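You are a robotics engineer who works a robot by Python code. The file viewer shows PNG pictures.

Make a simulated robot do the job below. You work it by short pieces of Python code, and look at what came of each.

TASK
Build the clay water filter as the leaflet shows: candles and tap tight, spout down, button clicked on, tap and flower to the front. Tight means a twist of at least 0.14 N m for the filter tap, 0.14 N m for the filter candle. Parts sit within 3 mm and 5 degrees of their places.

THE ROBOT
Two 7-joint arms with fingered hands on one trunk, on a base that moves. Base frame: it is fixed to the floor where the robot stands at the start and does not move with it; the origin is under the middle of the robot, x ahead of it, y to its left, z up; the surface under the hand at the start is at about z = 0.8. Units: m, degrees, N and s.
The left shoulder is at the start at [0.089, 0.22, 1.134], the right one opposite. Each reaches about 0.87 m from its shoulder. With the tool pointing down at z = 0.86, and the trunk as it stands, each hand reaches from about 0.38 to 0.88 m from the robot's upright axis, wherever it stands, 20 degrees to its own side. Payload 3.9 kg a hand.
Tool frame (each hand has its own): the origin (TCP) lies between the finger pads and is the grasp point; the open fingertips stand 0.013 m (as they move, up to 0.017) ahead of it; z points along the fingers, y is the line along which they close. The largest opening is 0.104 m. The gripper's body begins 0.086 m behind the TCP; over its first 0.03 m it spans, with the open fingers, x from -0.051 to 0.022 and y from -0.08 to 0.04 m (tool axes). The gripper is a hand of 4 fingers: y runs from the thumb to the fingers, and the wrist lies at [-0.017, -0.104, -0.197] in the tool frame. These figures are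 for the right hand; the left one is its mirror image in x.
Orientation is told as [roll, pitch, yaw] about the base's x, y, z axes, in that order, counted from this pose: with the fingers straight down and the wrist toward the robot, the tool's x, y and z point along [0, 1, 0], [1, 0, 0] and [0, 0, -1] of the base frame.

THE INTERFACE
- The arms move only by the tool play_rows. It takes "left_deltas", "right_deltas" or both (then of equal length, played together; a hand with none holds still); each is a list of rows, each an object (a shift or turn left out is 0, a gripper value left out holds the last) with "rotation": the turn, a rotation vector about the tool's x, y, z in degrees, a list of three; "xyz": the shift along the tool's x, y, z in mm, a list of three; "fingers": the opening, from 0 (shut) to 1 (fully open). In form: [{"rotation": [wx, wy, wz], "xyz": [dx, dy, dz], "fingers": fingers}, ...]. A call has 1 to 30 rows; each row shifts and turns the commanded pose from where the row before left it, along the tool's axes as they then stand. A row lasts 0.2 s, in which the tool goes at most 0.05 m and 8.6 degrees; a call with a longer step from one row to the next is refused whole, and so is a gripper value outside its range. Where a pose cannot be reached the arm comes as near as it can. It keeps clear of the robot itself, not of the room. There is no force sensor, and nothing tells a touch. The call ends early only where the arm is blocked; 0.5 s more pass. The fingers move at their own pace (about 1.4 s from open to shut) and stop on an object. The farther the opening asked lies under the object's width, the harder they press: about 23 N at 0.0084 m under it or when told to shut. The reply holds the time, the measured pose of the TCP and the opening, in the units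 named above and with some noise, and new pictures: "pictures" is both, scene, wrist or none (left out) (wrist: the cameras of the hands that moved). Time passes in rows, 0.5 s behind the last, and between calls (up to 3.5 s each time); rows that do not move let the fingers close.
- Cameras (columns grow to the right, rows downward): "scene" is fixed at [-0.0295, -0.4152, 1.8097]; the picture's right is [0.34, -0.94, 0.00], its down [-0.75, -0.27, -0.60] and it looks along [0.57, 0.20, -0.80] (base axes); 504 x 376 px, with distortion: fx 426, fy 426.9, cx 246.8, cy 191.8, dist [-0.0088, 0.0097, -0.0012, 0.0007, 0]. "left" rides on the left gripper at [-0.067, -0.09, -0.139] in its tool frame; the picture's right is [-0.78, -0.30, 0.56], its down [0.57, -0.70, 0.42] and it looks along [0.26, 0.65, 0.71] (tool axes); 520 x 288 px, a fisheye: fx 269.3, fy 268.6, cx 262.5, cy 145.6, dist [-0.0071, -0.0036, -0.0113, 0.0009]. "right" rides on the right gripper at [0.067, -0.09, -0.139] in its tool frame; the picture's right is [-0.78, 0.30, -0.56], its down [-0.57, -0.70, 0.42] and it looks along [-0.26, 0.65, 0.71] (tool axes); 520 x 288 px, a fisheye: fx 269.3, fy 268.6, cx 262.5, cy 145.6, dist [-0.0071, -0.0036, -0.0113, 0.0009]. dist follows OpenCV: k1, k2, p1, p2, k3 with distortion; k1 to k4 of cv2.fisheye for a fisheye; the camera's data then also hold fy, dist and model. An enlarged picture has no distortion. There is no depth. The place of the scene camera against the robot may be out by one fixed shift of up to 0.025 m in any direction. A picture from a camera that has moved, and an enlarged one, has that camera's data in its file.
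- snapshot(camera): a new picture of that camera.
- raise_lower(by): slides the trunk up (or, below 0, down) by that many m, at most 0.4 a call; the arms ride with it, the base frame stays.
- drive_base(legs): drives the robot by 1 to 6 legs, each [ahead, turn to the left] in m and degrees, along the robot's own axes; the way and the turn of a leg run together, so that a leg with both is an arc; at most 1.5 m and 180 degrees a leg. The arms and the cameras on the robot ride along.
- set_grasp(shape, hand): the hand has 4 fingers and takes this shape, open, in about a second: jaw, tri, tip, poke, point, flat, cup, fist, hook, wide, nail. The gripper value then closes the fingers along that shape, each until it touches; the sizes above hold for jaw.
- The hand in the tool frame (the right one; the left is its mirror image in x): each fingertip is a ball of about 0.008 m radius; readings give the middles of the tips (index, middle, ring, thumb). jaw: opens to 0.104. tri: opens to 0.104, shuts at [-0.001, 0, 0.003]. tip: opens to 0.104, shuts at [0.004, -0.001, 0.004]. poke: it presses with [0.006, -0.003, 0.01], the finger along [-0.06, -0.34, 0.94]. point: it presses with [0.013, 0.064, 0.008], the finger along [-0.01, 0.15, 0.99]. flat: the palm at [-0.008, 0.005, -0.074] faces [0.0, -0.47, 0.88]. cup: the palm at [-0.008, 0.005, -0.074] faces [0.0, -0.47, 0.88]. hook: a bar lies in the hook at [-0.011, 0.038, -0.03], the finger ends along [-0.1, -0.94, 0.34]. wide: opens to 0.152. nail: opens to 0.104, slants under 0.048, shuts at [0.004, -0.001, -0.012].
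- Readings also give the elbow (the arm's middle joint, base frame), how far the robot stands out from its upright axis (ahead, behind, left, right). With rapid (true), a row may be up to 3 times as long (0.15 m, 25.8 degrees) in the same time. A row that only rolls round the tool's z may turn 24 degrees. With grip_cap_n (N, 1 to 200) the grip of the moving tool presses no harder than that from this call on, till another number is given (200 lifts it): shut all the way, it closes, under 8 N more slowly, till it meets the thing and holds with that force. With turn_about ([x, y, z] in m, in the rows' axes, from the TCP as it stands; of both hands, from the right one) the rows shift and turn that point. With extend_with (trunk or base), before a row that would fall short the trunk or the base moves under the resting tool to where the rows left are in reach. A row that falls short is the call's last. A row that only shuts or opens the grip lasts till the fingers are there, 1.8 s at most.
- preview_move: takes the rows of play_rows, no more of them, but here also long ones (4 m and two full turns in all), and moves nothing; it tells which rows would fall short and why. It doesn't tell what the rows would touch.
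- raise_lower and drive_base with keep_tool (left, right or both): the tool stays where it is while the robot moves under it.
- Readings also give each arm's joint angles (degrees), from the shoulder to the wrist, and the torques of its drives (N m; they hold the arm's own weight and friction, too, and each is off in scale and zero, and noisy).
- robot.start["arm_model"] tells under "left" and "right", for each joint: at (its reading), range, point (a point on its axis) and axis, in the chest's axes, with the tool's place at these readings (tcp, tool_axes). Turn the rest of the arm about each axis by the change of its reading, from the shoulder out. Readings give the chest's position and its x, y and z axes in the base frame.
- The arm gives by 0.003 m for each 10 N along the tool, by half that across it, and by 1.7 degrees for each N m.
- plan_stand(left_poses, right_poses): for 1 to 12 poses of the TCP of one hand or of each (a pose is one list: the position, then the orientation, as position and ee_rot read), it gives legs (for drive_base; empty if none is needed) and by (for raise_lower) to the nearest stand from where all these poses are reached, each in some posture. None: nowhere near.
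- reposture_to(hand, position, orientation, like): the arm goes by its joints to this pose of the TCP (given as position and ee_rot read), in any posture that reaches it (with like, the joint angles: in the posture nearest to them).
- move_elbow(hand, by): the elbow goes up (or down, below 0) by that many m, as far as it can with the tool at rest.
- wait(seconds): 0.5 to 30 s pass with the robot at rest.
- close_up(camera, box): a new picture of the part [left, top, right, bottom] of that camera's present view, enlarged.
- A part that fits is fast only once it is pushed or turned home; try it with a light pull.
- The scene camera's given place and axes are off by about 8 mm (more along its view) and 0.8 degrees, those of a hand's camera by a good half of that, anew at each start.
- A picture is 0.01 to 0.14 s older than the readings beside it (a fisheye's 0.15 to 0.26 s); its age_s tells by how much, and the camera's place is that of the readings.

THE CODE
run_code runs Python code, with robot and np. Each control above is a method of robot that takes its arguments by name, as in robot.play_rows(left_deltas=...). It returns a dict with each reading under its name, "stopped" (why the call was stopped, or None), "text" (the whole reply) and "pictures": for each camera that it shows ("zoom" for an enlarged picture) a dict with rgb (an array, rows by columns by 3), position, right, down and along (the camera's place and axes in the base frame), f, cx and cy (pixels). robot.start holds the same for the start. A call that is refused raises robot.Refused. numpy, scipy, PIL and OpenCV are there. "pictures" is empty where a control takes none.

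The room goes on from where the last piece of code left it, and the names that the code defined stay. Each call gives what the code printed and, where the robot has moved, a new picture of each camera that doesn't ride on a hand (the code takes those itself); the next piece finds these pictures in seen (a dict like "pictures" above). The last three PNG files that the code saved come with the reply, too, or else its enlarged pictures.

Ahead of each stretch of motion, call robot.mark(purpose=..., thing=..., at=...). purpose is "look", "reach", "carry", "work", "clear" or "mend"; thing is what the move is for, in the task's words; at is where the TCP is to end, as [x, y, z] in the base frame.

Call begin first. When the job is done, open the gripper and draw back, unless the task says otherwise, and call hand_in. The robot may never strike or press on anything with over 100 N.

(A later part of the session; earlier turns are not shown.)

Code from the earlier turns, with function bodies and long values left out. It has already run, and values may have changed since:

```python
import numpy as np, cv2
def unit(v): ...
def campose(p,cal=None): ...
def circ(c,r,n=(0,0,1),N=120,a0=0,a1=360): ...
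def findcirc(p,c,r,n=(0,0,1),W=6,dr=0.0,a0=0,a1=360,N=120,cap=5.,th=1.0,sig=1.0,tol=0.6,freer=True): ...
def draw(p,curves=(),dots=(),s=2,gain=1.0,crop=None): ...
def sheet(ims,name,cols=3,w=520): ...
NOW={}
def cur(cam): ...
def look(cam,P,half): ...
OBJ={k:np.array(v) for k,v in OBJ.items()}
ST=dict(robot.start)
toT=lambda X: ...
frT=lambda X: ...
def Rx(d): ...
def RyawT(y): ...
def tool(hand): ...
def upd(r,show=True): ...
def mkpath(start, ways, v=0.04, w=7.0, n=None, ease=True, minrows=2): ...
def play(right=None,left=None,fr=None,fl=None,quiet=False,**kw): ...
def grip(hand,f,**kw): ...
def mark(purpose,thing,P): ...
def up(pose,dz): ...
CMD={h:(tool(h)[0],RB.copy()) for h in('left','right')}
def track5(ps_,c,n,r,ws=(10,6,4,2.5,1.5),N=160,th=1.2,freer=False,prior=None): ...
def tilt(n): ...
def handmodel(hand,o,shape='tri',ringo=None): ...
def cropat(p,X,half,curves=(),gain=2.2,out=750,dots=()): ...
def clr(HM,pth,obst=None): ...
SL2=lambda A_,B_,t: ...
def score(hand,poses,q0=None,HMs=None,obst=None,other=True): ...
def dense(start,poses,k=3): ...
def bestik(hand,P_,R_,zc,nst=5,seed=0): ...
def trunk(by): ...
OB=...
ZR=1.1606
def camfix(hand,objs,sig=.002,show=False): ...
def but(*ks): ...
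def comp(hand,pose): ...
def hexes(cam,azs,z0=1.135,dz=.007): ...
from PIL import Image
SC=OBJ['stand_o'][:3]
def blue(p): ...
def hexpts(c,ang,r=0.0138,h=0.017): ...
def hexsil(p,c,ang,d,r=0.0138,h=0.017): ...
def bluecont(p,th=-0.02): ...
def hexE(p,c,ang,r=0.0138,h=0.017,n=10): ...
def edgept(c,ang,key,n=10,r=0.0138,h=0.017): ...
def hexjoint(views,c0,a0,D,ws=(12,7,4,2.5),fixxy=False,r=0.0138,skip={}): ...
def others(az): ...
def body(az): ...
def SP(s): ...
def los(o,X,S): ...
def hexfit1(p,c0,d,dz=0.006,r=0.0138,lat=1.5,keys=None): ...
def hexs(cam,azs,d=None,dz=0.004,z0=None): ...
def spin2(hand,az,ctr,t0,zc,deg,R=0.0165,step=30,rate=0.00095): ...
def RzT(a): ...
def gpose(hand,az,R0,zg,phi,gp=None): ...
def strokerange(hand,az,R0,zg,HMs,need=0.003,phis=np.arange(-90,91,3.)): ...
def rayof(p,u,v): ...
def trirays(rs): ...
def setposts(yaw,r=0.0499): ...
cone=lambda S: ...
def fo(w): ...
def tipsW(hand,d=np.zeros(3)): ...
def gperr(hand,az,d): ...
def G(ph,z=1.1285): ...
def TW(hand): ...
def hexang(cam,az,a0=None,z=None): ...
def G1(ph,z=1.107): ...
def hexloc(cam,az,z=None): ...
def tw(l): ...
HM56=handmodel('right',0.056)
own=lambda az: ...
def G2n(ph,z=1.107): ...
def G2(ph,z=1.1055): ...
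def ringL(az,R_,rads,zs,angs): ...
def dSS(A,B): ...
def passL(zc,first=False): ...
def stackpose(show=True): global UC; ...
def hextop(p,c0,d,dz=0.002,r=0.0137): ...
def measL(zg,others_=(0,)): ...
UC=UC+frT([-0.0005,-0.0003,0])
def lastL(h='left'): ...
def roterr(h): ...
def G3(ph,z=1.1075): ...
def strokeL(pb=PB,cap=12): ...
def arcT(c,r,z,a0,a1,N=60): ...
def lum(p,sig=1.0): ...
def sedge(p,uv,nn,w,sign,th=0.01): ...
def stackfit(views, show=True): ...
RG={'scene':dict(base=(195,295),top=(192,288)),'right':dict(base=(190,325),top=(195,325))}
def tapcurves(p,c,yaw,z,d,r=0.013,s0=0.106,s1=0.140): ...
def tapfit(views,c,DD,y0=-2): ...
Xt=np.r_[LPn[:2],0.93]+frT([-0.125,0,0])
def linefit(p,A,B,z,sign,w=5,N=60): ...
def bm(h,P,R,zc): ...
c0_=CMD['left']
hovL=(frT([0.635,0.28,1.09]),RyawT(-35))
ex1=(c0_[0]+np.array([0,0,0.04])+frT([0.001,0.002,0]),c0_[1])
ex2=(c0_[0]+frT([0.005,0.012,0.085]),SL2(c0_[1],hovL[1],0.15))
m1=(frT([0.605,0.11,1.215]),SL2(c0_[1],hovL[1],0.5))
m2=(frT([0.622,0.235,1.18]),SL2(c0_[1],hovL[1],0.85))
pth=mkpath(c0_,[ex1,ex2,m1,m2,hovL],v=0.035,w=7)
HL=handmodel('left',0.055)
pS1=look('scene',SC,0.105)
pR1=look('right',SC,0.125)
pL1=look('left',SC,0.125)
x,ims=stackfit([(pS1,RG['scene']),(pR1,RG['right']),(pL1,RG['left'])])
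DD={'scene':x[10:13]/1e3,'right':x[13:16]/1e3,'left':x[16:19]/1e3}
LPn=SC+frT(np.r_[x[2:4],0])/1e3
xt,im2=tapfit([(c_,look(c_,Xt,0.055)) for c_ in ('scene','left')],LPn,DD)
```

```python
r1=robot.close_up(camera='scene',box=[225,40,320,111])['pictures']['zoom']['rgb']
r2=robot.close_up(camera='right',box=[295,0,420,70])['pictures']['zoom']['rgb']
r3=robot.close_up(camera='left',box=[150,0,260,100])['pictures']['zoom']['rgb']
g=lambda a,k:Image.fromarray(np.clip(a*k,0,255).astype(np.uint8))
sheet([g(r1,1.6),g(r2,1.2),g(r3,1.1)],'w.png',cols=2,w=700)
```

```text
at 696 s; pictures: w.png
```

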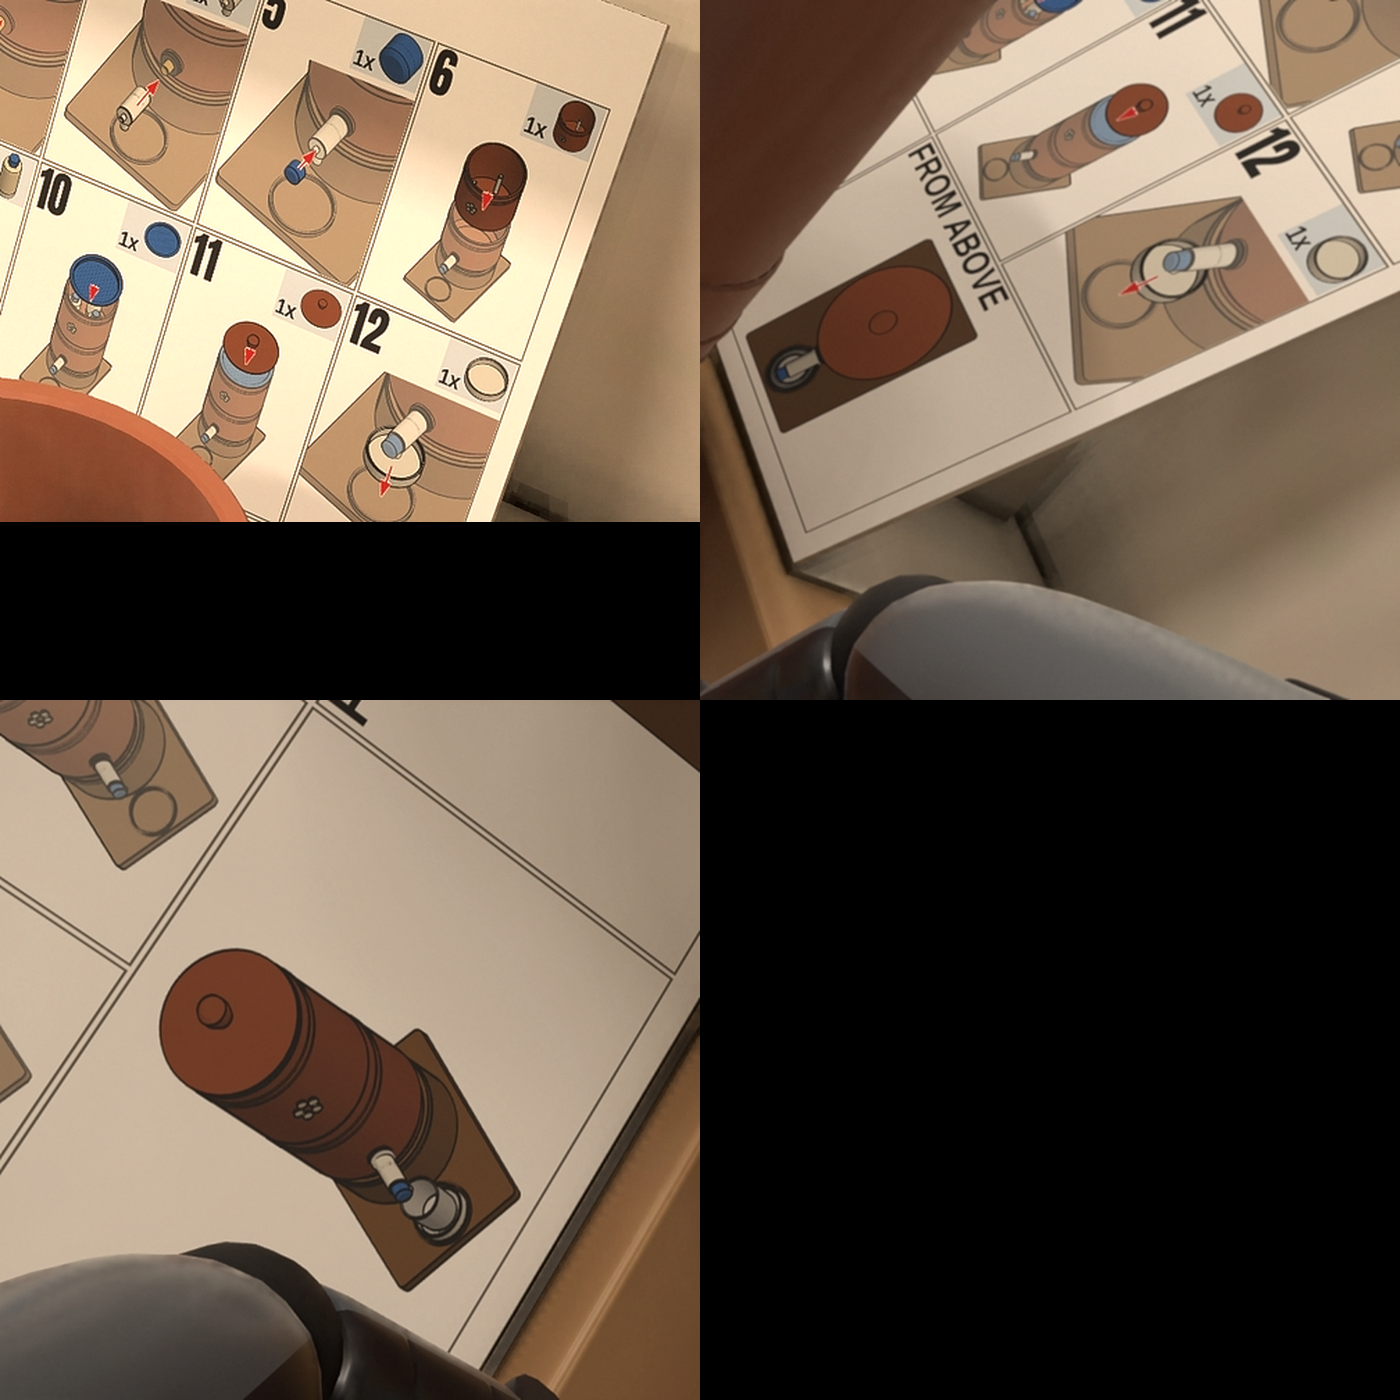

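```python
STR=OBJ['strainer'][:3].copy()
pS=look('scene',STR,0.105); pR=look('right',STR,0.115)
def FC(p,c,r,W=6,**k):
    o=findcirc(p,c,r,W=W,**k); return o
dS0=np.zeros(3); dR0=DD['right']
for nm,p,d_ in (('scene',pS,dS0),('right',pR,dR0)):
    for r_ in (0.091,0.0765):
        o=FC(p,STR+d_,r_); print(nm,r_,toT(o['c']-d_).round(4),round(o['r'],4),o['k'],round(o['rms'],2))
ims=[]
for p,d_ in ((pS,dS0),(pR,dR0)):
    for az in (45,225):
        X=STR+d_+frT([0.084*np.cos(np.radians(az)),0.084*np.sin(np.radians(az)),0])
        q=look(p['cam'],X,0.03)
        ims.append(cropat(q,X,0.025,[circ(STR+d_,0.091,N=400),circ(STR+d_,0.0765,N=400),circ(STR+d_-[0,0,0.011],0.0765,N=400)],gain=1.6))
sheet(ims,'v.png',cols=2,w=560)
```

```text
scene 0.091 [ 0.6162 -0.1736  0.8297] 0.0908 104 0.18
scene 0.0765 [ 0.6143 -0.176   0.8297] 0.077 52 0.31
right 0.091 [ 0.617  -0.1742  0.8297] 0.0907 112 0.19
right 0.0765 [ 0.6127 -0.1772  0.8297] 0.075 68 0.23
at 696 s; pictures: v.png
```

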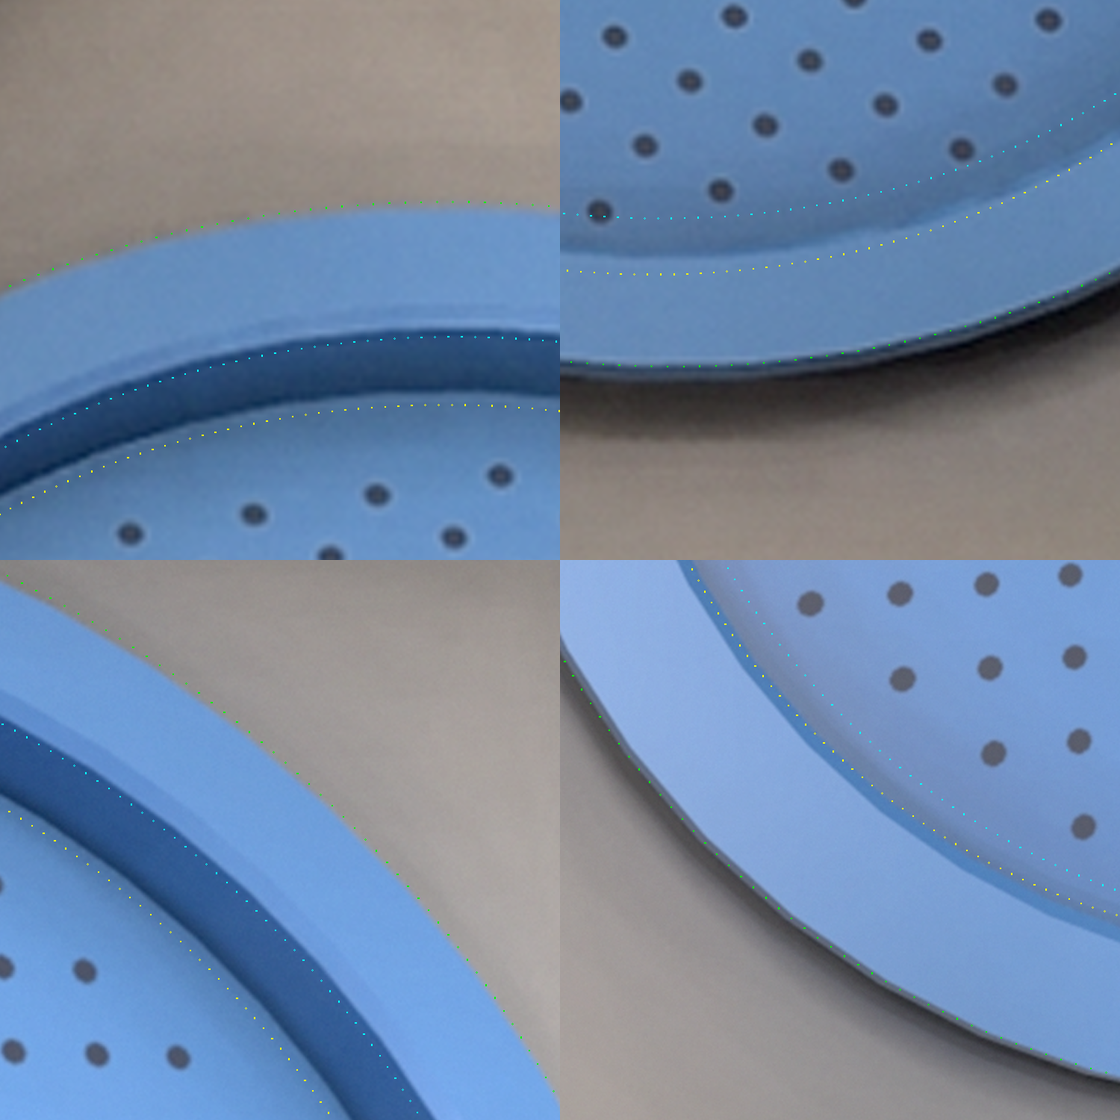

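```python
STR=frT([0.6164,-0.1738,0.8297])
PIN=np.array([-0.0005,-0.001,0.0035])
def spose(c,phi,al=1,dz=-0.002):
    R_=RyawT(phi-180)@Rx(al); X=c+frT([0.084*np.cos(np.radians(phi)),0.084*np.sin(np.radians(phi)),dz]); return (X-R_@PIN,R_)
for phi in (225,235,245):
    g=spose(STR,phi); pre=up(g,0.02)
    p1=mkpath(CMD['right'],[up(g,0.06),pre]); 
    top=np.r_[UC[:2],ZR+0.003]; pl=spose(top,phi)
    p2=mkpath(g,[up(g,0.05),(g[0]+frT([0,-0.005,0.25]),g[1]),(g[0]+frT([0,0.02,0.37]),g[1]),up(pl,0.04),pl])
    print(phi,toT(g[0]).round(3),SP(score('right',p1+[g])),'\n   ',SP(score('right',p1+[g]+p2)))
    print(clr(handmodel('right',0.032),dense(CMD['right'],p1+[g]),but('strainer')))
```

```text
225 [ 0.557 -0.232  0.831] {'e': 0.0, 'm': 22.546, 'q6': 4.172, 'dq': 31.223, 'tot': 290.241, 'env': 0.083, 'torso': 0.227, 'oth': 0.324, 'd': 1, 'q': [41.946, 88.212, -92.165, 106.119, 38.032, -4.172, 39.406], 'n': 7} 
    {'e': 0.0, 'm': 13.063, 'q6': 4.172, 'dq': 31.223, 'tot': 758.623, 'env': 0.071, 'torso': 0.21, 'oth': 0.262, 'd': 1, 'q': [99.128, 90.408, -91.576, 130.937, 85.162, -48.042, 36.279], 'n': 26}
{'table': (3.3, 20)}
235 [ 0.568 -0.241  0.831] {'e': 0.0, 'm': 31.495, 'q6': 11.342, 'dq': 5.3, 'tot': 100.329, 'env': 0.083, 'torso': 0.227, 'oth': 0.324, 'd': 1, 'q': [61.453, 85.494, -102.824, 101.288, 124.499, -11.342, -46.285], 'n': 7} 
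    {'e': 0.0, 'm': 18.098, 'q6': 11.342, 'dq': 8.949, 'tot': 415.555, 'env': 0.076, 'torso': 0.214, 'oth': 0.271, 'd': 1, 'q': [90.967, 90.252, -81.994, 125.902, 95.941, -48.332, 16.765], 'n': 26}
{'table': (3.3, 20)}
245 [ 0.581 -0.249  0.831] {'e': 0.0, 'm': 24.277, 'q6': 24.456, 'dq': 11.141, 'tot': 154.83, 'env': 0.083, 'torso': 0.227, 'oth': 0.325, 'd': 1, 'q': [57.265, 82.603, -94.39, 91.438, 139.723, -24.456, -70.073], 'n': 7} 
    {'e': 0.0, 'm': 24.277, 'q6': 24.456, 'dq': 11.141, 'tot': 448.822, 'env': 0.082, 'torso': 0.215, 'oth': 0.279, 'd': 1, 'q': [85.897, 88.261, -75.533, 119.236, 106.657, -50.949, -2.146], 'n': 26}
{'table': (3.3, 20)}
at 696 s; pictures: none, as the robot has not moved
```

```python
PHI=245; g=spose(STR,PHI); pre=comp('right',up(g,0.022))
mark('reach','blue strainer',g[0])
play(right=mkpath(CMD['right'],[comp('right',up(g,0.06)),pre],v=0.03),fr=fo(0.032))
NOW.clear()
pR=look('right',STR,0.12); pS=look('scene',STR,0.11)
o=FC(pR,STR,0.091,W=12,freer=False); cs=o['c']; print('seen',toT(cs-STR).round(4),o['k'],round(o['rms'],2))
dR=postfix_=None
try: dR=camfix('right',[(STR,0.0908),(OBJ['ring'][:3],0.0411)])
except Exception as ex: print(ex)
T_=tipsW('right',cs-STR)[[0,1,3]]; o_=campose(pS)[0]
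for t in T_: e_=toT(t-STR); print('tip r %.4f az %.1f dz %.4f'%(np.hypot(*e_[:2]),np.degrees(np.arctan2(e_[1],e_[0]))%360,e_[2]))
sheet([draw(pR,[circ(cs,0.091)],s=2,gain=1.6),draw(pS,[circ(STR,0.091)]+[circ(t,0.0075,unit(o_-t),N=30) for t in T_],s=2,gain=1.8)],'v.png',cols=2,w=700)
```

```text
right t 697.9 T [ 0.5796 -0.2489  0.8548] err(mm,T) [-2.3 -4.1  3.2] rot(T) [-0.54  0.08 -0.11] open 0.0331 
   q [65.3, 84.7, -102.1, 94.4, 141.5, -23.7, -69.0] tau [11.58, 8.79, 6.39, -1.94, -0.13, 0.15, 0.09] elbow [ 0.32 -0.42  1.31] chest 1.2823
seen [-0.0007 -0.0004  0.    ] 63 0.26
world seen shifted by (T mm) [-0.9 -0.2 -0.7] +- [0.2 0.5 0.4] [(53, [-1.0, -0.6]), (37, [-1.0, -1.6])]
tip r 0.0605 az 235.5 dz 0.0211
tip r 0.0598 az 253.8 dz 0.0202
tip r 0.1083 az 244.2 dz 0.0234
at 698 s; pictures: scene, v.png
```

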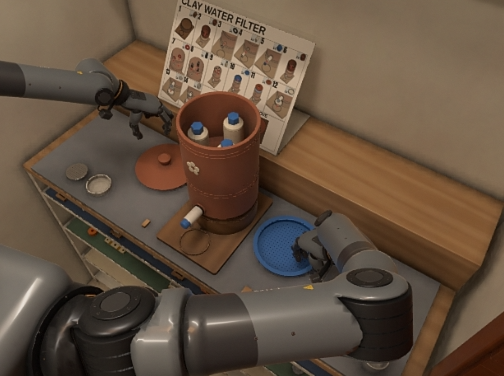

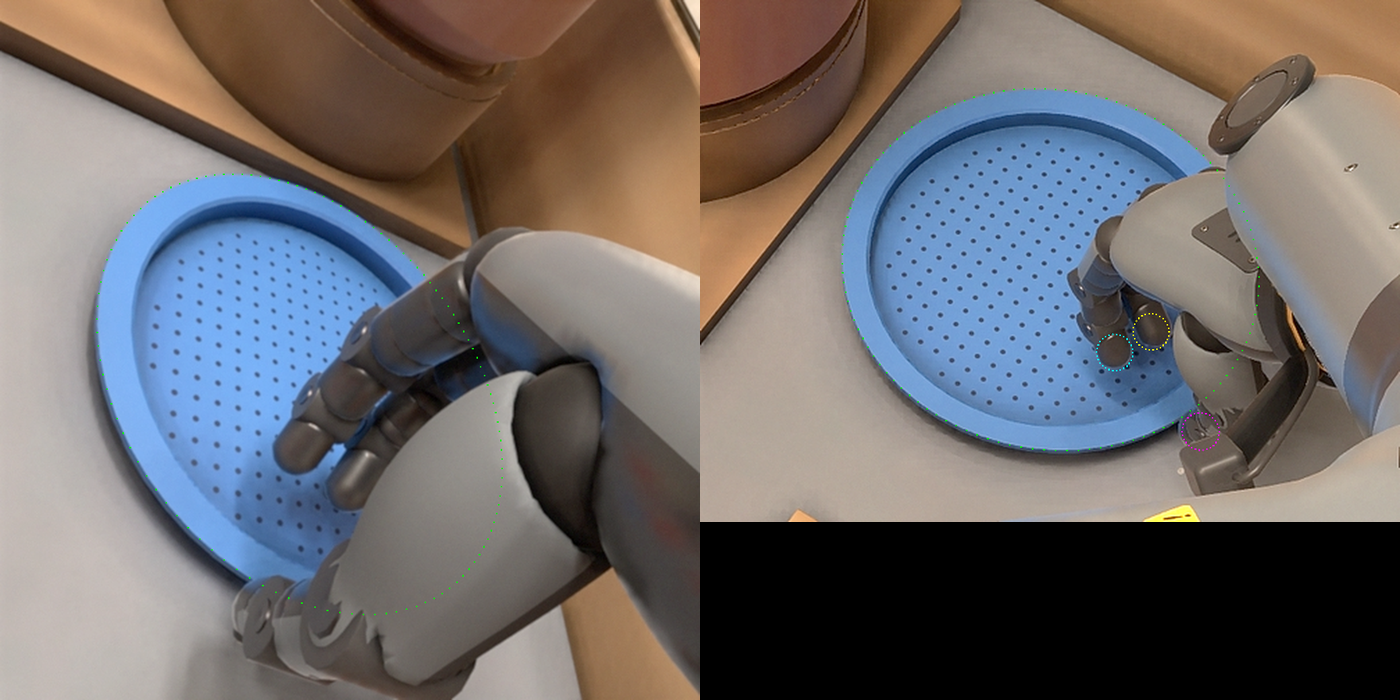

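```python
P0,R0=CMD['right']; dR=cs-STR+np.array([0,0,-0.0005])
play(right=[(P0-np.array([0,0,t]),R0) for t in (0.006,0.014,0.020,0.0235)],settle=0,quiet=True)
for t in tipsW('right',dR)[[0,1,3]]: e_=toT(t-STR); print('tip r %.4f dz %.4f'%(np.hypot(*e_[:2]),e_[2]))
grip('right',0.0,grip_cap_n=20)
for t in tipsW('right',dR)[[0,1,3]]: e_=toT(t-STR); print('tip r %.4f dz %.4f'%(np.hypot(*e_[:2]),e_[2]))
P0,R0=CMD['right']
mark('carry','blue strainer onto the upper pot',spose(np.r_[UC[:2],ZR+0.003],PHI)[0])
play(right=[(P0+np.array([0,0,t]),R0) for t in (0.003,0.009,0.018,0.029,0.038,0.043)])
NOW.clear(); c0=STR+np.array([0,0,0.04])
pR=look('right',c0,0.12); pS=look('scene',c0,0.12)
sheet([draw(pR,[circ(c0,0.091)],s=2,gain=1.6),draw(pS,[circ(c0,0.091)],s=2,gain=1.8)],'v.png',cols=2,w=700)
print(ST['right_fingertips'])
```

```text
tip r 0.0586 dz -0.0020
tip r 0.0587 dz -0.0029
tip r 0.1067 dz 0.0003
right t 701.2 T [ 0.5818 -0.2485  0.8355] err(mm,T) [-0.1 -3.8  7.3] rot(T) [-0.38 -0.25  0.11] open 0.0044 
   q [59.8, 82.3, -97.4, 91.5, 140.9, -23.7, -70.7] tau [9.46, 8.36, 4.11, -1.79, -0.35, -0.01, 0.03] elbow [ 0.32 -0.42  1.29] chest 1.2828
   tips [[0.0067, 0.0037, 0.0024], [-0.0112, 0.0072, 0.0026], [-0.0304, -0.0069, -0.0607], [0.0007, -0.007, 0.0012]]
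tip r 0.0783 dz 0.0037
tip r 0.0755 dz 0.0036
tip r 0.0887 dz 0.0052
right t 703.0 T [ 0.5797 -0.2488  0.8742] err(mm,T) [-2.2 -4.   3. ] rot(T) [-0.49  0.01  0.17] open 0.0032 
   q [64.9, 87.8, -99.2, 97.8, 136.6, -25.3, -64.5] tau [11.17, 8.15, 7.44, -1.97, -0.06, 0.21, 0.03] elbow [ 0.31 -0.42  1.32] chest 1.2825
[[0.0067, 0.0033, 0.0019], [-0.0104, 0.0066, 0.0037], [-0.0299, -0.0044, -0.0642], [-0.0002, -0.006, -0.0005]]
at 703 s; pictures: scene, v.png
```

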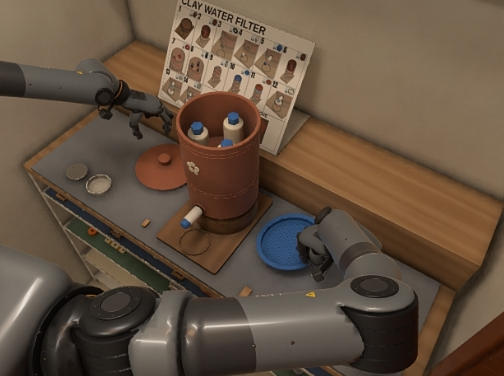

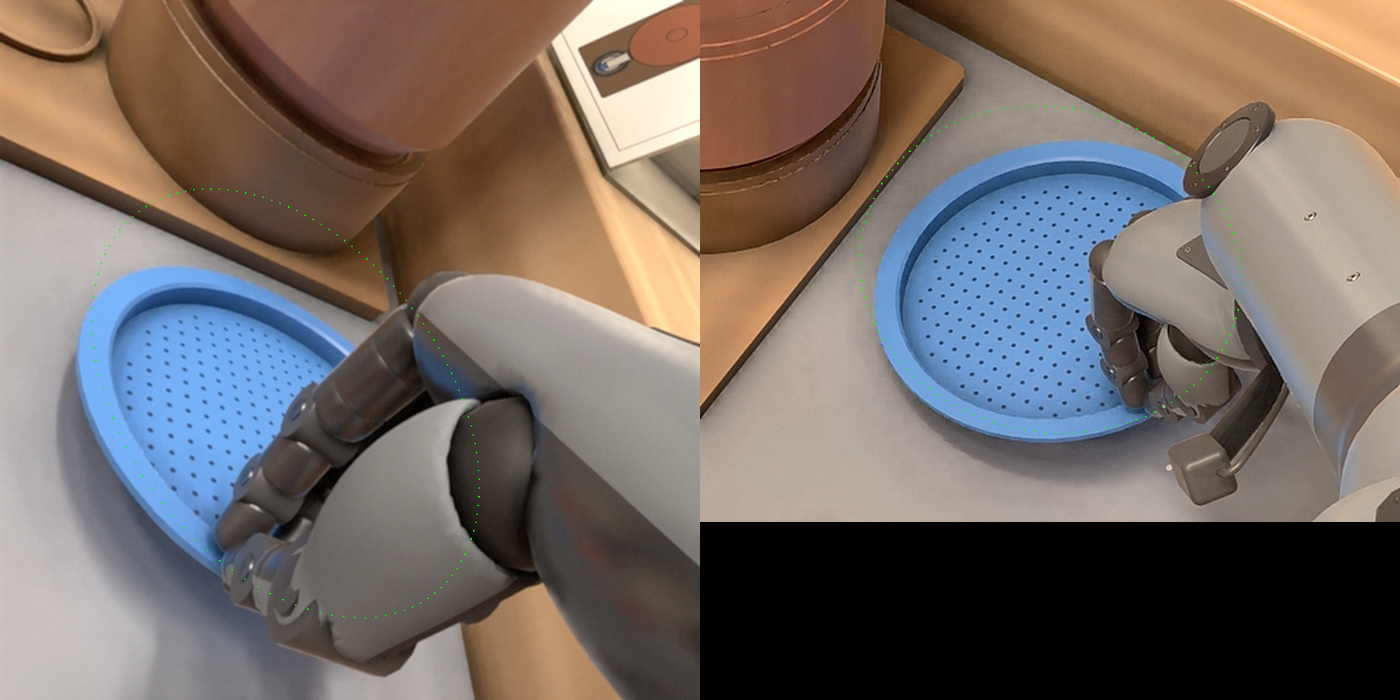

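```python
P_,R_=tool('right'); X=P_+R_@np.array([0,0,0.008])
ims=[cropat(look(c_,X,0.04),X,0.035,gain=2.0) for c_ in ('right','scene')]
r=track5([pR,pS],STR+np.array([0,0,0.02]),unit(frT([0.22*np.cos(np.radians(65)),0.22*np.sin(np.radians(65)),1])),0.091,ws=(14,10,6,4,2.5,1.5))
print(toT(r[0]).round(4),tilt(r[1])); cS,nS=r[0],r[1]
ims+=[draw(p,[circ(cS,0.091,nS)],s=2,gain=1.6) for p in (pR,pS)]
sheet(ims,'v.png',cols=2,w=640)
for t in tipsW('right',dR)[[0,1,3]]:
    e_=t-cS; h=e_@nS; print('tip r %.4f h %.4f'%(np.linalg.norm(e_-h*nS),h))
```

```text
[ 0.6086 -0.1881  0.8634] [ 5.96 13.85]
tip r 0.0639 h -0.0073
tip r 0.0608 h -0.0083
tip r 0.0732 h -0.0071
at 703 s; pictures: v.png
```

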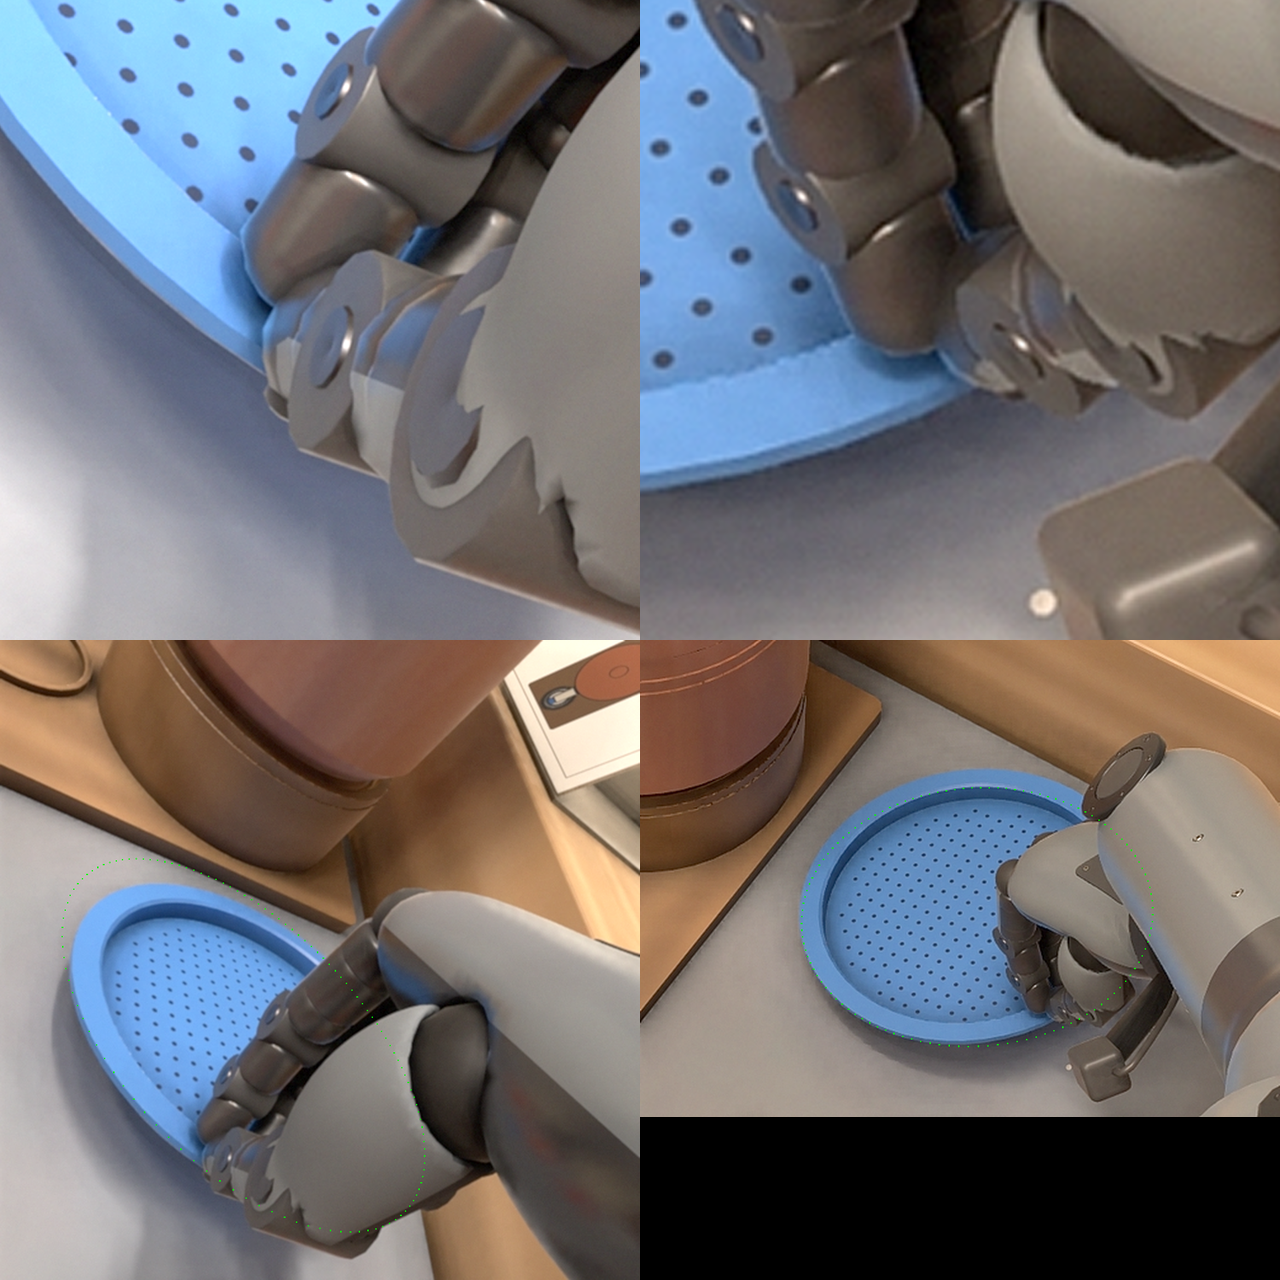

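```python
P1,R0=CMD['right']
mark('mend','set the blue strainer flat again',P0+np.array([0,0,0.004]))
play(right=[(P0+np.array([0,0,t]),R0) for t in (0.039,0.031,0.022,0.014,0.008,0.005,0.004)],settle=0,quiet=True)
grip('right',fo(0.034))
NOW.clear()
pR=look('right',STR,0.12); pS=look('scene',STR,0.11)
o=FC(pS,STR,0.0908,W=14,freer=False); print('scene',toT(o['c']).round(4),o['k'],round(o['rms'],2)); STR=o['c'].copy()
o=FC(pR,STR,0.0908,W=12,freer=False); print('right',toT(o['c']).round(4),o['k'],round(o['rms'],2))
sheet([draw(pR,[circ(o['c'],0.091)],s=2,gain=1.6),draw(pS,[circ(STR,0.091)],s=2,gain=1.8)],'v.png',cols=2,w=600)
for psi in (45,55,65):
    hv=(np.r_[STR[:2],0.868],RyawT(psi)); gp=(np.r_[STR[:2],0.822],RyawT(psi)); pl=(np.r_[UC[:2],1.156],RyawT(psi))
    p1=mkpath(CMD['right'],[up(CMD['right'],0.022),hv]); p2=mkpath(gp,[up(gp,0.05),(gp[0]+frT([0,-0.005,0.25]),gp[1]),(gp[0]+frT([0,0.02,0.37]),gp[1]),up(pl,0.04),pl])
    print(psi,SP(score('right',p1+[gp])),'\n   ',SP(score('right',p1+[gp]+p2)))
```

```text
right t 706.1 T [ 0.5817 -0.2487  0.8362] err(mm,T) [-0.2 -4.   4. ] rot(T) [-0.44 -0.11  0.12] open 0.0344 
   q [58.4, 82.8, -95.6, 92.1, 138.9, -23.9, -69.1] tau [11.05, 9.08, 5.83, -1.09, -0.13, 0.07, 0.12] elbow [ 0.32 -0.41  1.29] chest 1.2814
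   tips [[0.0092, 0.0251, 0.0038], [-0.011, 0.0247, 0.0039], [-0.0298, -0.0061, -0.0539], [0.001, -0.0268, 0.0034]]
scene [ 0.6208 -0.1832  0.8297] 87 0.14
right [ 0.6213 -0.183   0.8297] 59 0.28
45 {'e': 0.0, 'm': 4.917, 'q6': 3.167, 'dq': 20.668, 'tot': 263.542, 'env': 0.071, 'torso': 0.198, 'oth': 0.324, 'd': 1, 'q': [86.208, 63.937, -136.949, 94.549, 120.856, 8.648, -14.66], 'n': 7} 
    {'e': 0.002, 'm': 2.093, 'q6': 3.167, 'dq': 52.513, 'tot': 752.167, 'env': 0.071, 'torso': 0.18, 'oth': 0.22, 'd': 1, 'q': [111.884, 72.939, -108.384, 114.852, 87.897, -38.424, 37.859], 'n': 26}
55 {'e': 0.0, 'm': 26.449, 'q6': 11.383, 'dq': 12.176, 'tot': 151.974, 'env': 0.069, 'torso': 0.216, 'oth': 0.326, 'd': 1, 'q': [64.241, 73.129, -102.88, 91.148, 120.074, -11.383, -37.3], 'n': 6} 
    {'e': 0.0, 'm': 26.449, 'q6': 11.383, 'dq': 12.176, 'tot': 448.591, 'env': 0.069, 'torso': 0.194, 'oth': 0.218, 'd': 1, 'q': [97.059, 74.181, -90.055, 111.943, 93.695, -44.347, 19.812], 'n': 25}
65 {'e': 0.0, 'm': 26.449, 'q6': 23.626, 'dq': 7.004, 'tot': 83.793, 'env': 0.069, 'torso': 0.216, 'oth': 0.327, 'd': 1, 'q': [57.058, 71.98, -90.425, 85.219, 129.162, -23.626, -57.861], 'n': 6} 
    {'e': 0.0, 'm': 26.449, 'q6': 23.626, 'dq': 7.641, 'tot': 363.617, 'env': 0.069, 'torso': 0.199, 'oth': 0.217, 'd': 1, 'q': [88.719, 72.779, -78.966, 107.927, 100.973, -49.035, 3.039], 'n': 25}
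at 706 s; pictures: scene, v.png
```

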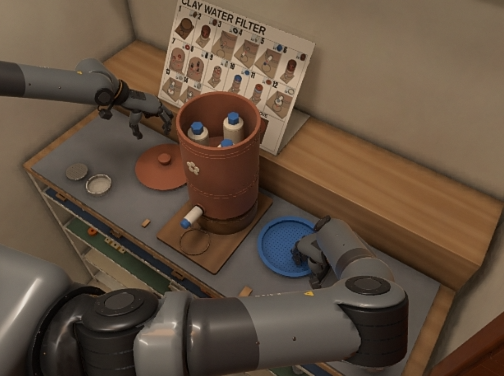

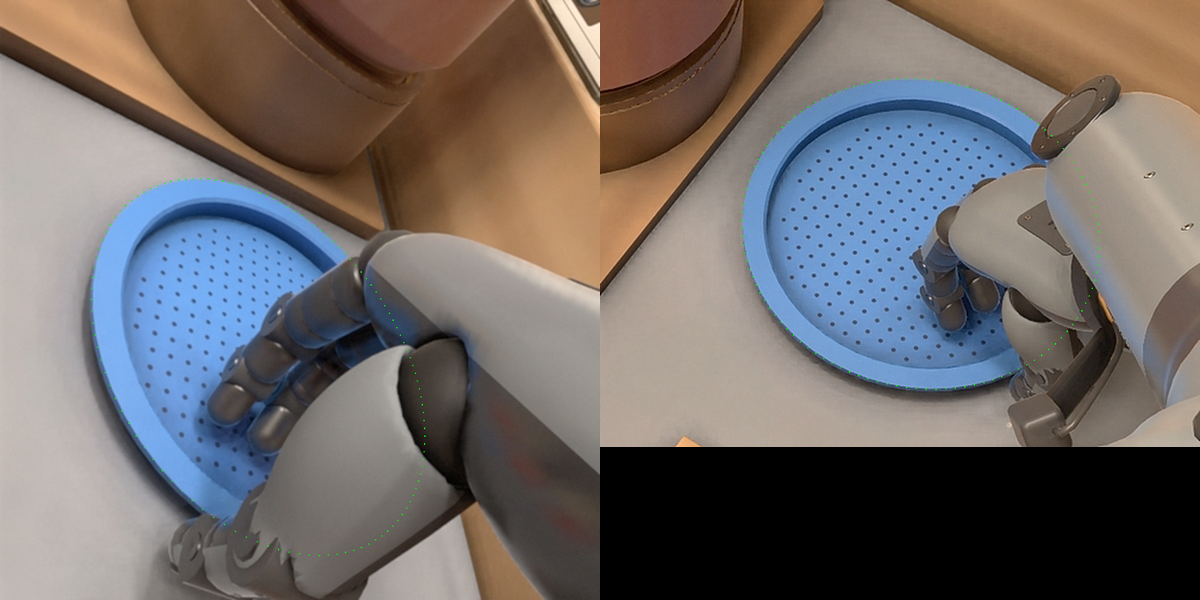

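```python
RW=RyawT(65); WC=np.array([-0.0105,0.0015,0])
def wp(c,z): return (np.r_[(c-RW@WC)[:2],z],RW)
hv=comp('right',wp(STR,0.862))
mark('reach','blue strainer, from inside',wp(STR,0.822)[0])
play(right=mkpath(CMD['right'],[up(CMD['right'],0.02),hv],v=0.03),settle=0,quiet=True)
r=robot.set_grasp(shape='wide',hand='right'); upd(r,False); print(ST['right_fingertips'],ST['right_opening'])
play(right=[up(hv,-t) for t in (0.002,0.006,0.010,0.013)],fr=0.108/0.152)
print(ST['right_fingertips'],ST['right_opening'])
NOW.clear()
pR=look('right',STR,0.13); pS=look('scene',STR,0.12)
o=FC(pR,STR,0.0908,W=12,freer=False); dR=o['c']-STR; print('right d',toT(dR).round(4),o['k'],round(o['rms'],2))
T_=tipsW('right',dR)
for t in T_: e_=toT(t-STR); print('tip r %.4f az %.1f dz %.4f'%(np.hypot(*e_[:2]),np.degrees(np.arctan2(e_[1],e_[0]))%360,e_[2]))
ims=[]
for c_,d_ in (('right',dR),('scene',0*dR)):
    for i in (0,3):
        X=T_[i]+d_; p=look(c_,X,0.04); ims.append(cropat(p,X,0.035,[circ(t+d_,0.008,unit(campose(p)[0]-t),N=40) for t in T_],gain=2))
sheet(ims+[draw(pR,s=2,gain=1.6),draw(pS,s=2,gain=1.8)],'v.png',cols=3,w=480)
```

```text
[[0.0159, 0.0815, -0.0137], [-0.0111, 0.0805, -0.0104], [-0.0373, 0.0788, -0.0134], [0.0002, -0.0836, -0.0118]] 0.1435
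right t 710.5 T [ 0.6104 -0.1805  0.8495] err(mm,T) [-1.2 -4.3  2. ] rot(T) [-0.3  -0.04  0.21] open 0.1027 
   q [67.5, 75.6, -102.0, 91.8, 133.8, -20.1, -57.4] tau [14.24, 7.71, 7.0, -1.8, -0.26, 0.22, 0.12] elbow [ 0.36 -0.38  1.3 ] chest 1.2836
[[0.0115, 0.0539, 0.0041], [-0.0111, 0.0593, 0.0034], [-0.0351, 0.0621, -0.0009], [0.0003, -0.0535, 0.0018]] 0.1027
right d [-0.0006 -0.0008  0.    ] 60 0.23
tip r 0.0574 az 87.6 dz 0.0154
tip r 0.0584 az 64.5 dz 0.0162
tip r 0.0660 az 43.2 dz 0.0205
tip r 0.0554 az 234.1 dz 0.0182
at 710 s; pictures: scene, v.png
```

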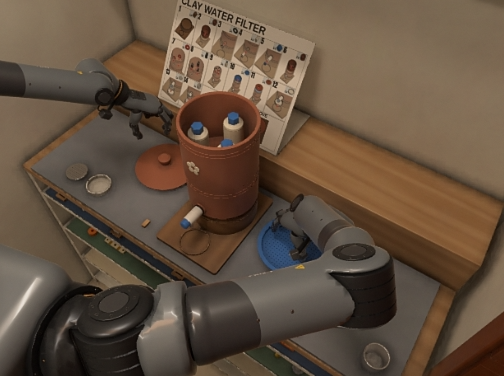

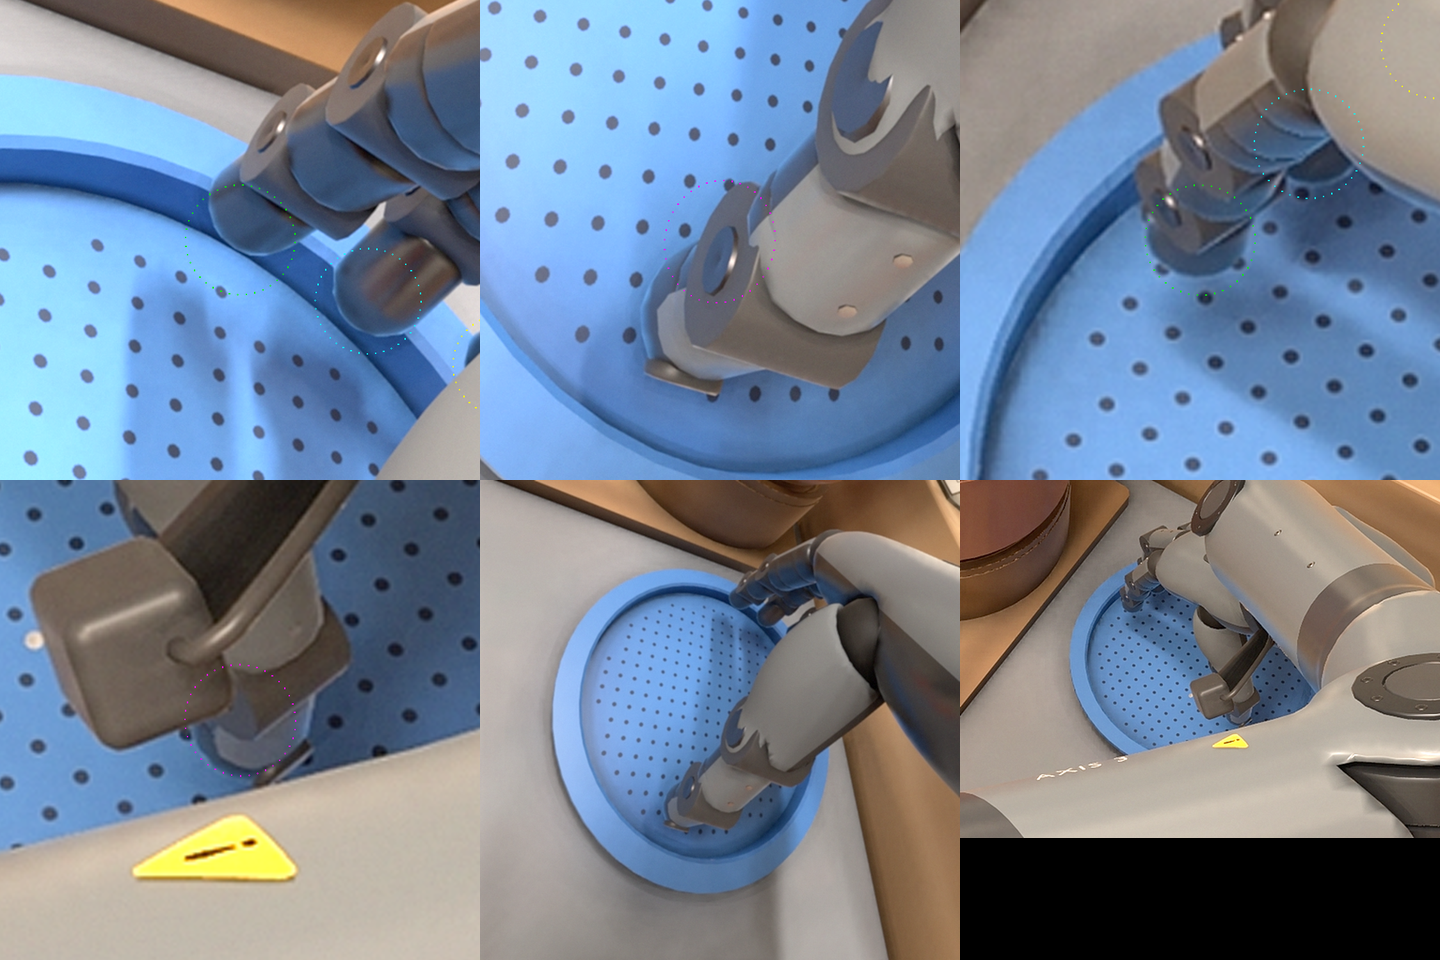

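```python
r=robot.wait(seconds=0.5); upd(r,False); print(ST['right_fingertips'],ST['right_opening'])
NOW.clear()
pR=look('right',STR,0.13)
o=FC(pR,STR,0.0908,W=12,freer=False); dR=o['c']-STR; print('right d',toT(dR).round(4),o['k'],round(o['rms'],2))
try: dR3=camfix('right',[(STR,0.0908),(STR-[0,0,0.0115],0.0775)])
except Exception as ex: print(ex)
T_=tipsW('right',dR)
for t in T_: e_=toT(t-STR); print('tip r %.4f az %.1f dz %.4f'%(np.hypot(*e_[:2]),np.degrees(np.arctan2(e_[1],e_[0]))%360,e_[2]))
ims=[]
for c_,d_,ii in (('right',dR,(0,3)),('scene',0*dR,(0,3))):
    for i in ii:
        X=T_[i]+d_; p=look(c_,X,0.04); ims.append(cropat(p,X,0.03,[circ(t+d_,0.0075,unit(campose(p)[0]-t),N=40) for t in T_],gain=2))
sheet(ims,'v.png',cols=2,w=520)
```

```text
[[0.0115, 0.0598, 0.0006], [-0.0111, 0.0618, 0.0028], [-0.0351, 0.0621, -0.0009], [-0.0003, -0.0633, 0.0005]] 0.1077
right d [-0.0006 -0.0009  0.    ] 58 0.2
world seen shifted by (T mm) [-0.6 -1.1  0.1] +- [0.1 0.2 0.4] [(57, [-0.7, -0.9]), (41, [-0.6, -1.2])]
tip r 0.0630 az 85.5 dz 0.0190
tip r 0.0611 az 64.5 dz 0.0169
tip r 0.0662 az 43.3 dz 0.0207
tip r 0.0648 az 236.3 dz 0.0197
at 711 s; pictures: scene, v.png
```

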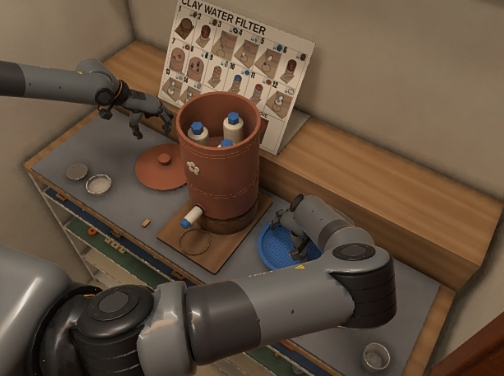

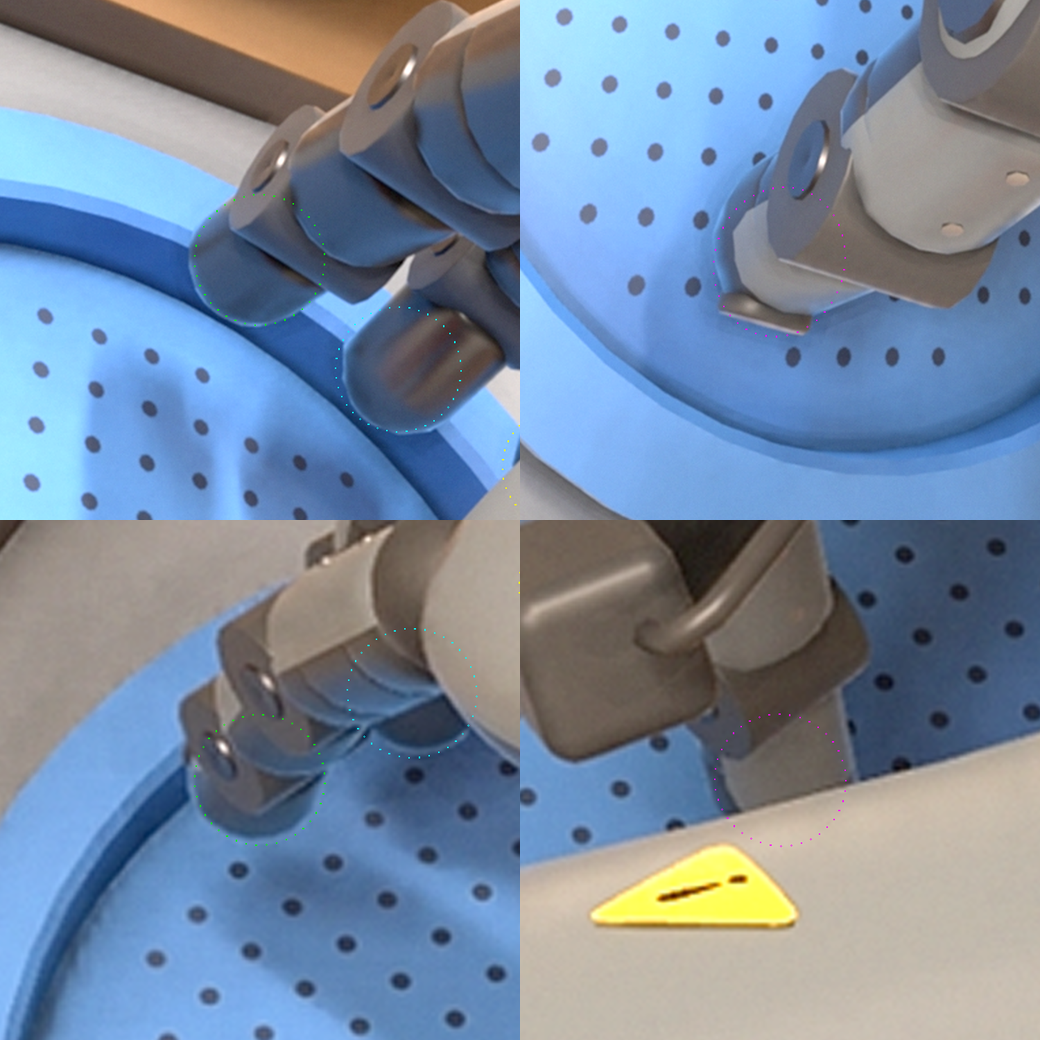

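```python
P0,R0=CMD['right']; sh=frT([-0.0005,-0.0003,0])
play(right=[(P0+sh-np.array([0,0,t]),R0) for t in (0.005,0.012,0.018,0.0205)],settle=0,quiet=True)
play(right=[(P0+sh-np.array([0,0,t]),R0) for t in (0.022,0.023,0.0235,0.0235)],fr=0.122/0.152,settle=1)
print(ST['right_fingertips'],ST['right_opening'])
for t in tipsW('right',dR): e_=toT(t-STR); print('tip r %.4f az %.1f dz %.4f'%(np.hypot(*e_[:2]),np.degrees(np.arctan2(e_[1],e_[0]))%360,e_[2]))
Pg=CMD['right'][0]
mark('carry','blue strainer onto the upper pot',wp(UC,1.156)[0])
play(right=[(Pg+np.array([0,0,t]),R0) for t in (0.002,0.006,0.012,0.018,0.022)])
print(ST['right_fingertips'],ST['right_opening'])
NOW.clear(); c0=STR+np.array([0,0,0.02])
pR=look('right',c0,0.13); pS=look('scene',c0,0.12)
sheet([draw(pR,[circ(c0,0.091)],s=2,gain=1.6),draw(pS,[circ(c0,0.091)],s=2,gain=1.8)],'v.png',cols=2,w=700)
```

```text
right t 713.6 T [ 0.6105 -0.1809  0.8271] err(mm,T) [-0.7 -4.5  3.1] rot(T) [-0.39 -0.06  0.13] open 0.1218 
   q [63.2, 73.0, -99.2, 88.5, 134.2, -19.7, -59.7] tau [12.74, 7.39, 6.25, -1.75, -0.24, 0.2, 0.11] elbow [ 0.36 -0.38  1.28] chest 1.2836
[[0.0133, 0.0678, -0.0025], [-0.0112, 0.0693, -0.0004], [-0.0363, 0.0688, -0.0053], [-0.0001, -0.0696, -0.0041]] 0.1218
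tip r 0.0707 az 84.5 dz -0.0005
tip r 0.0681 az 64.3 dz -0.0025
tip r 0.0725 az 44.0 dz 0.0025
tip r 0.0715 az 237.0 dz 0.0019
right t 715.1 T [ 0.6102 -0.1817  0.8481] err(mm,T) [-1.  -5.2  2.1] rot(T) [-0.45 -0.19  0.17] open 0.1218 
   q [66.5, 75.7, -100.9, 92.1, 132.4, -20.0, -56.5] tau [12.82, 7.48, 6.66, -2.28, -0.08, 0.15, 0.06] elbow [ 0.35 -0.39  1.29] chest 1.2836
[[0.0133, 0.0678, -0.0025], [-0.0112, 0.0693, -0.0004], [-0.0363, 0.0688, -0.0053], [-0.0001, -0.0696, -0.0041]] 0.1218
at 715 s; pictures: scene, v.png
```

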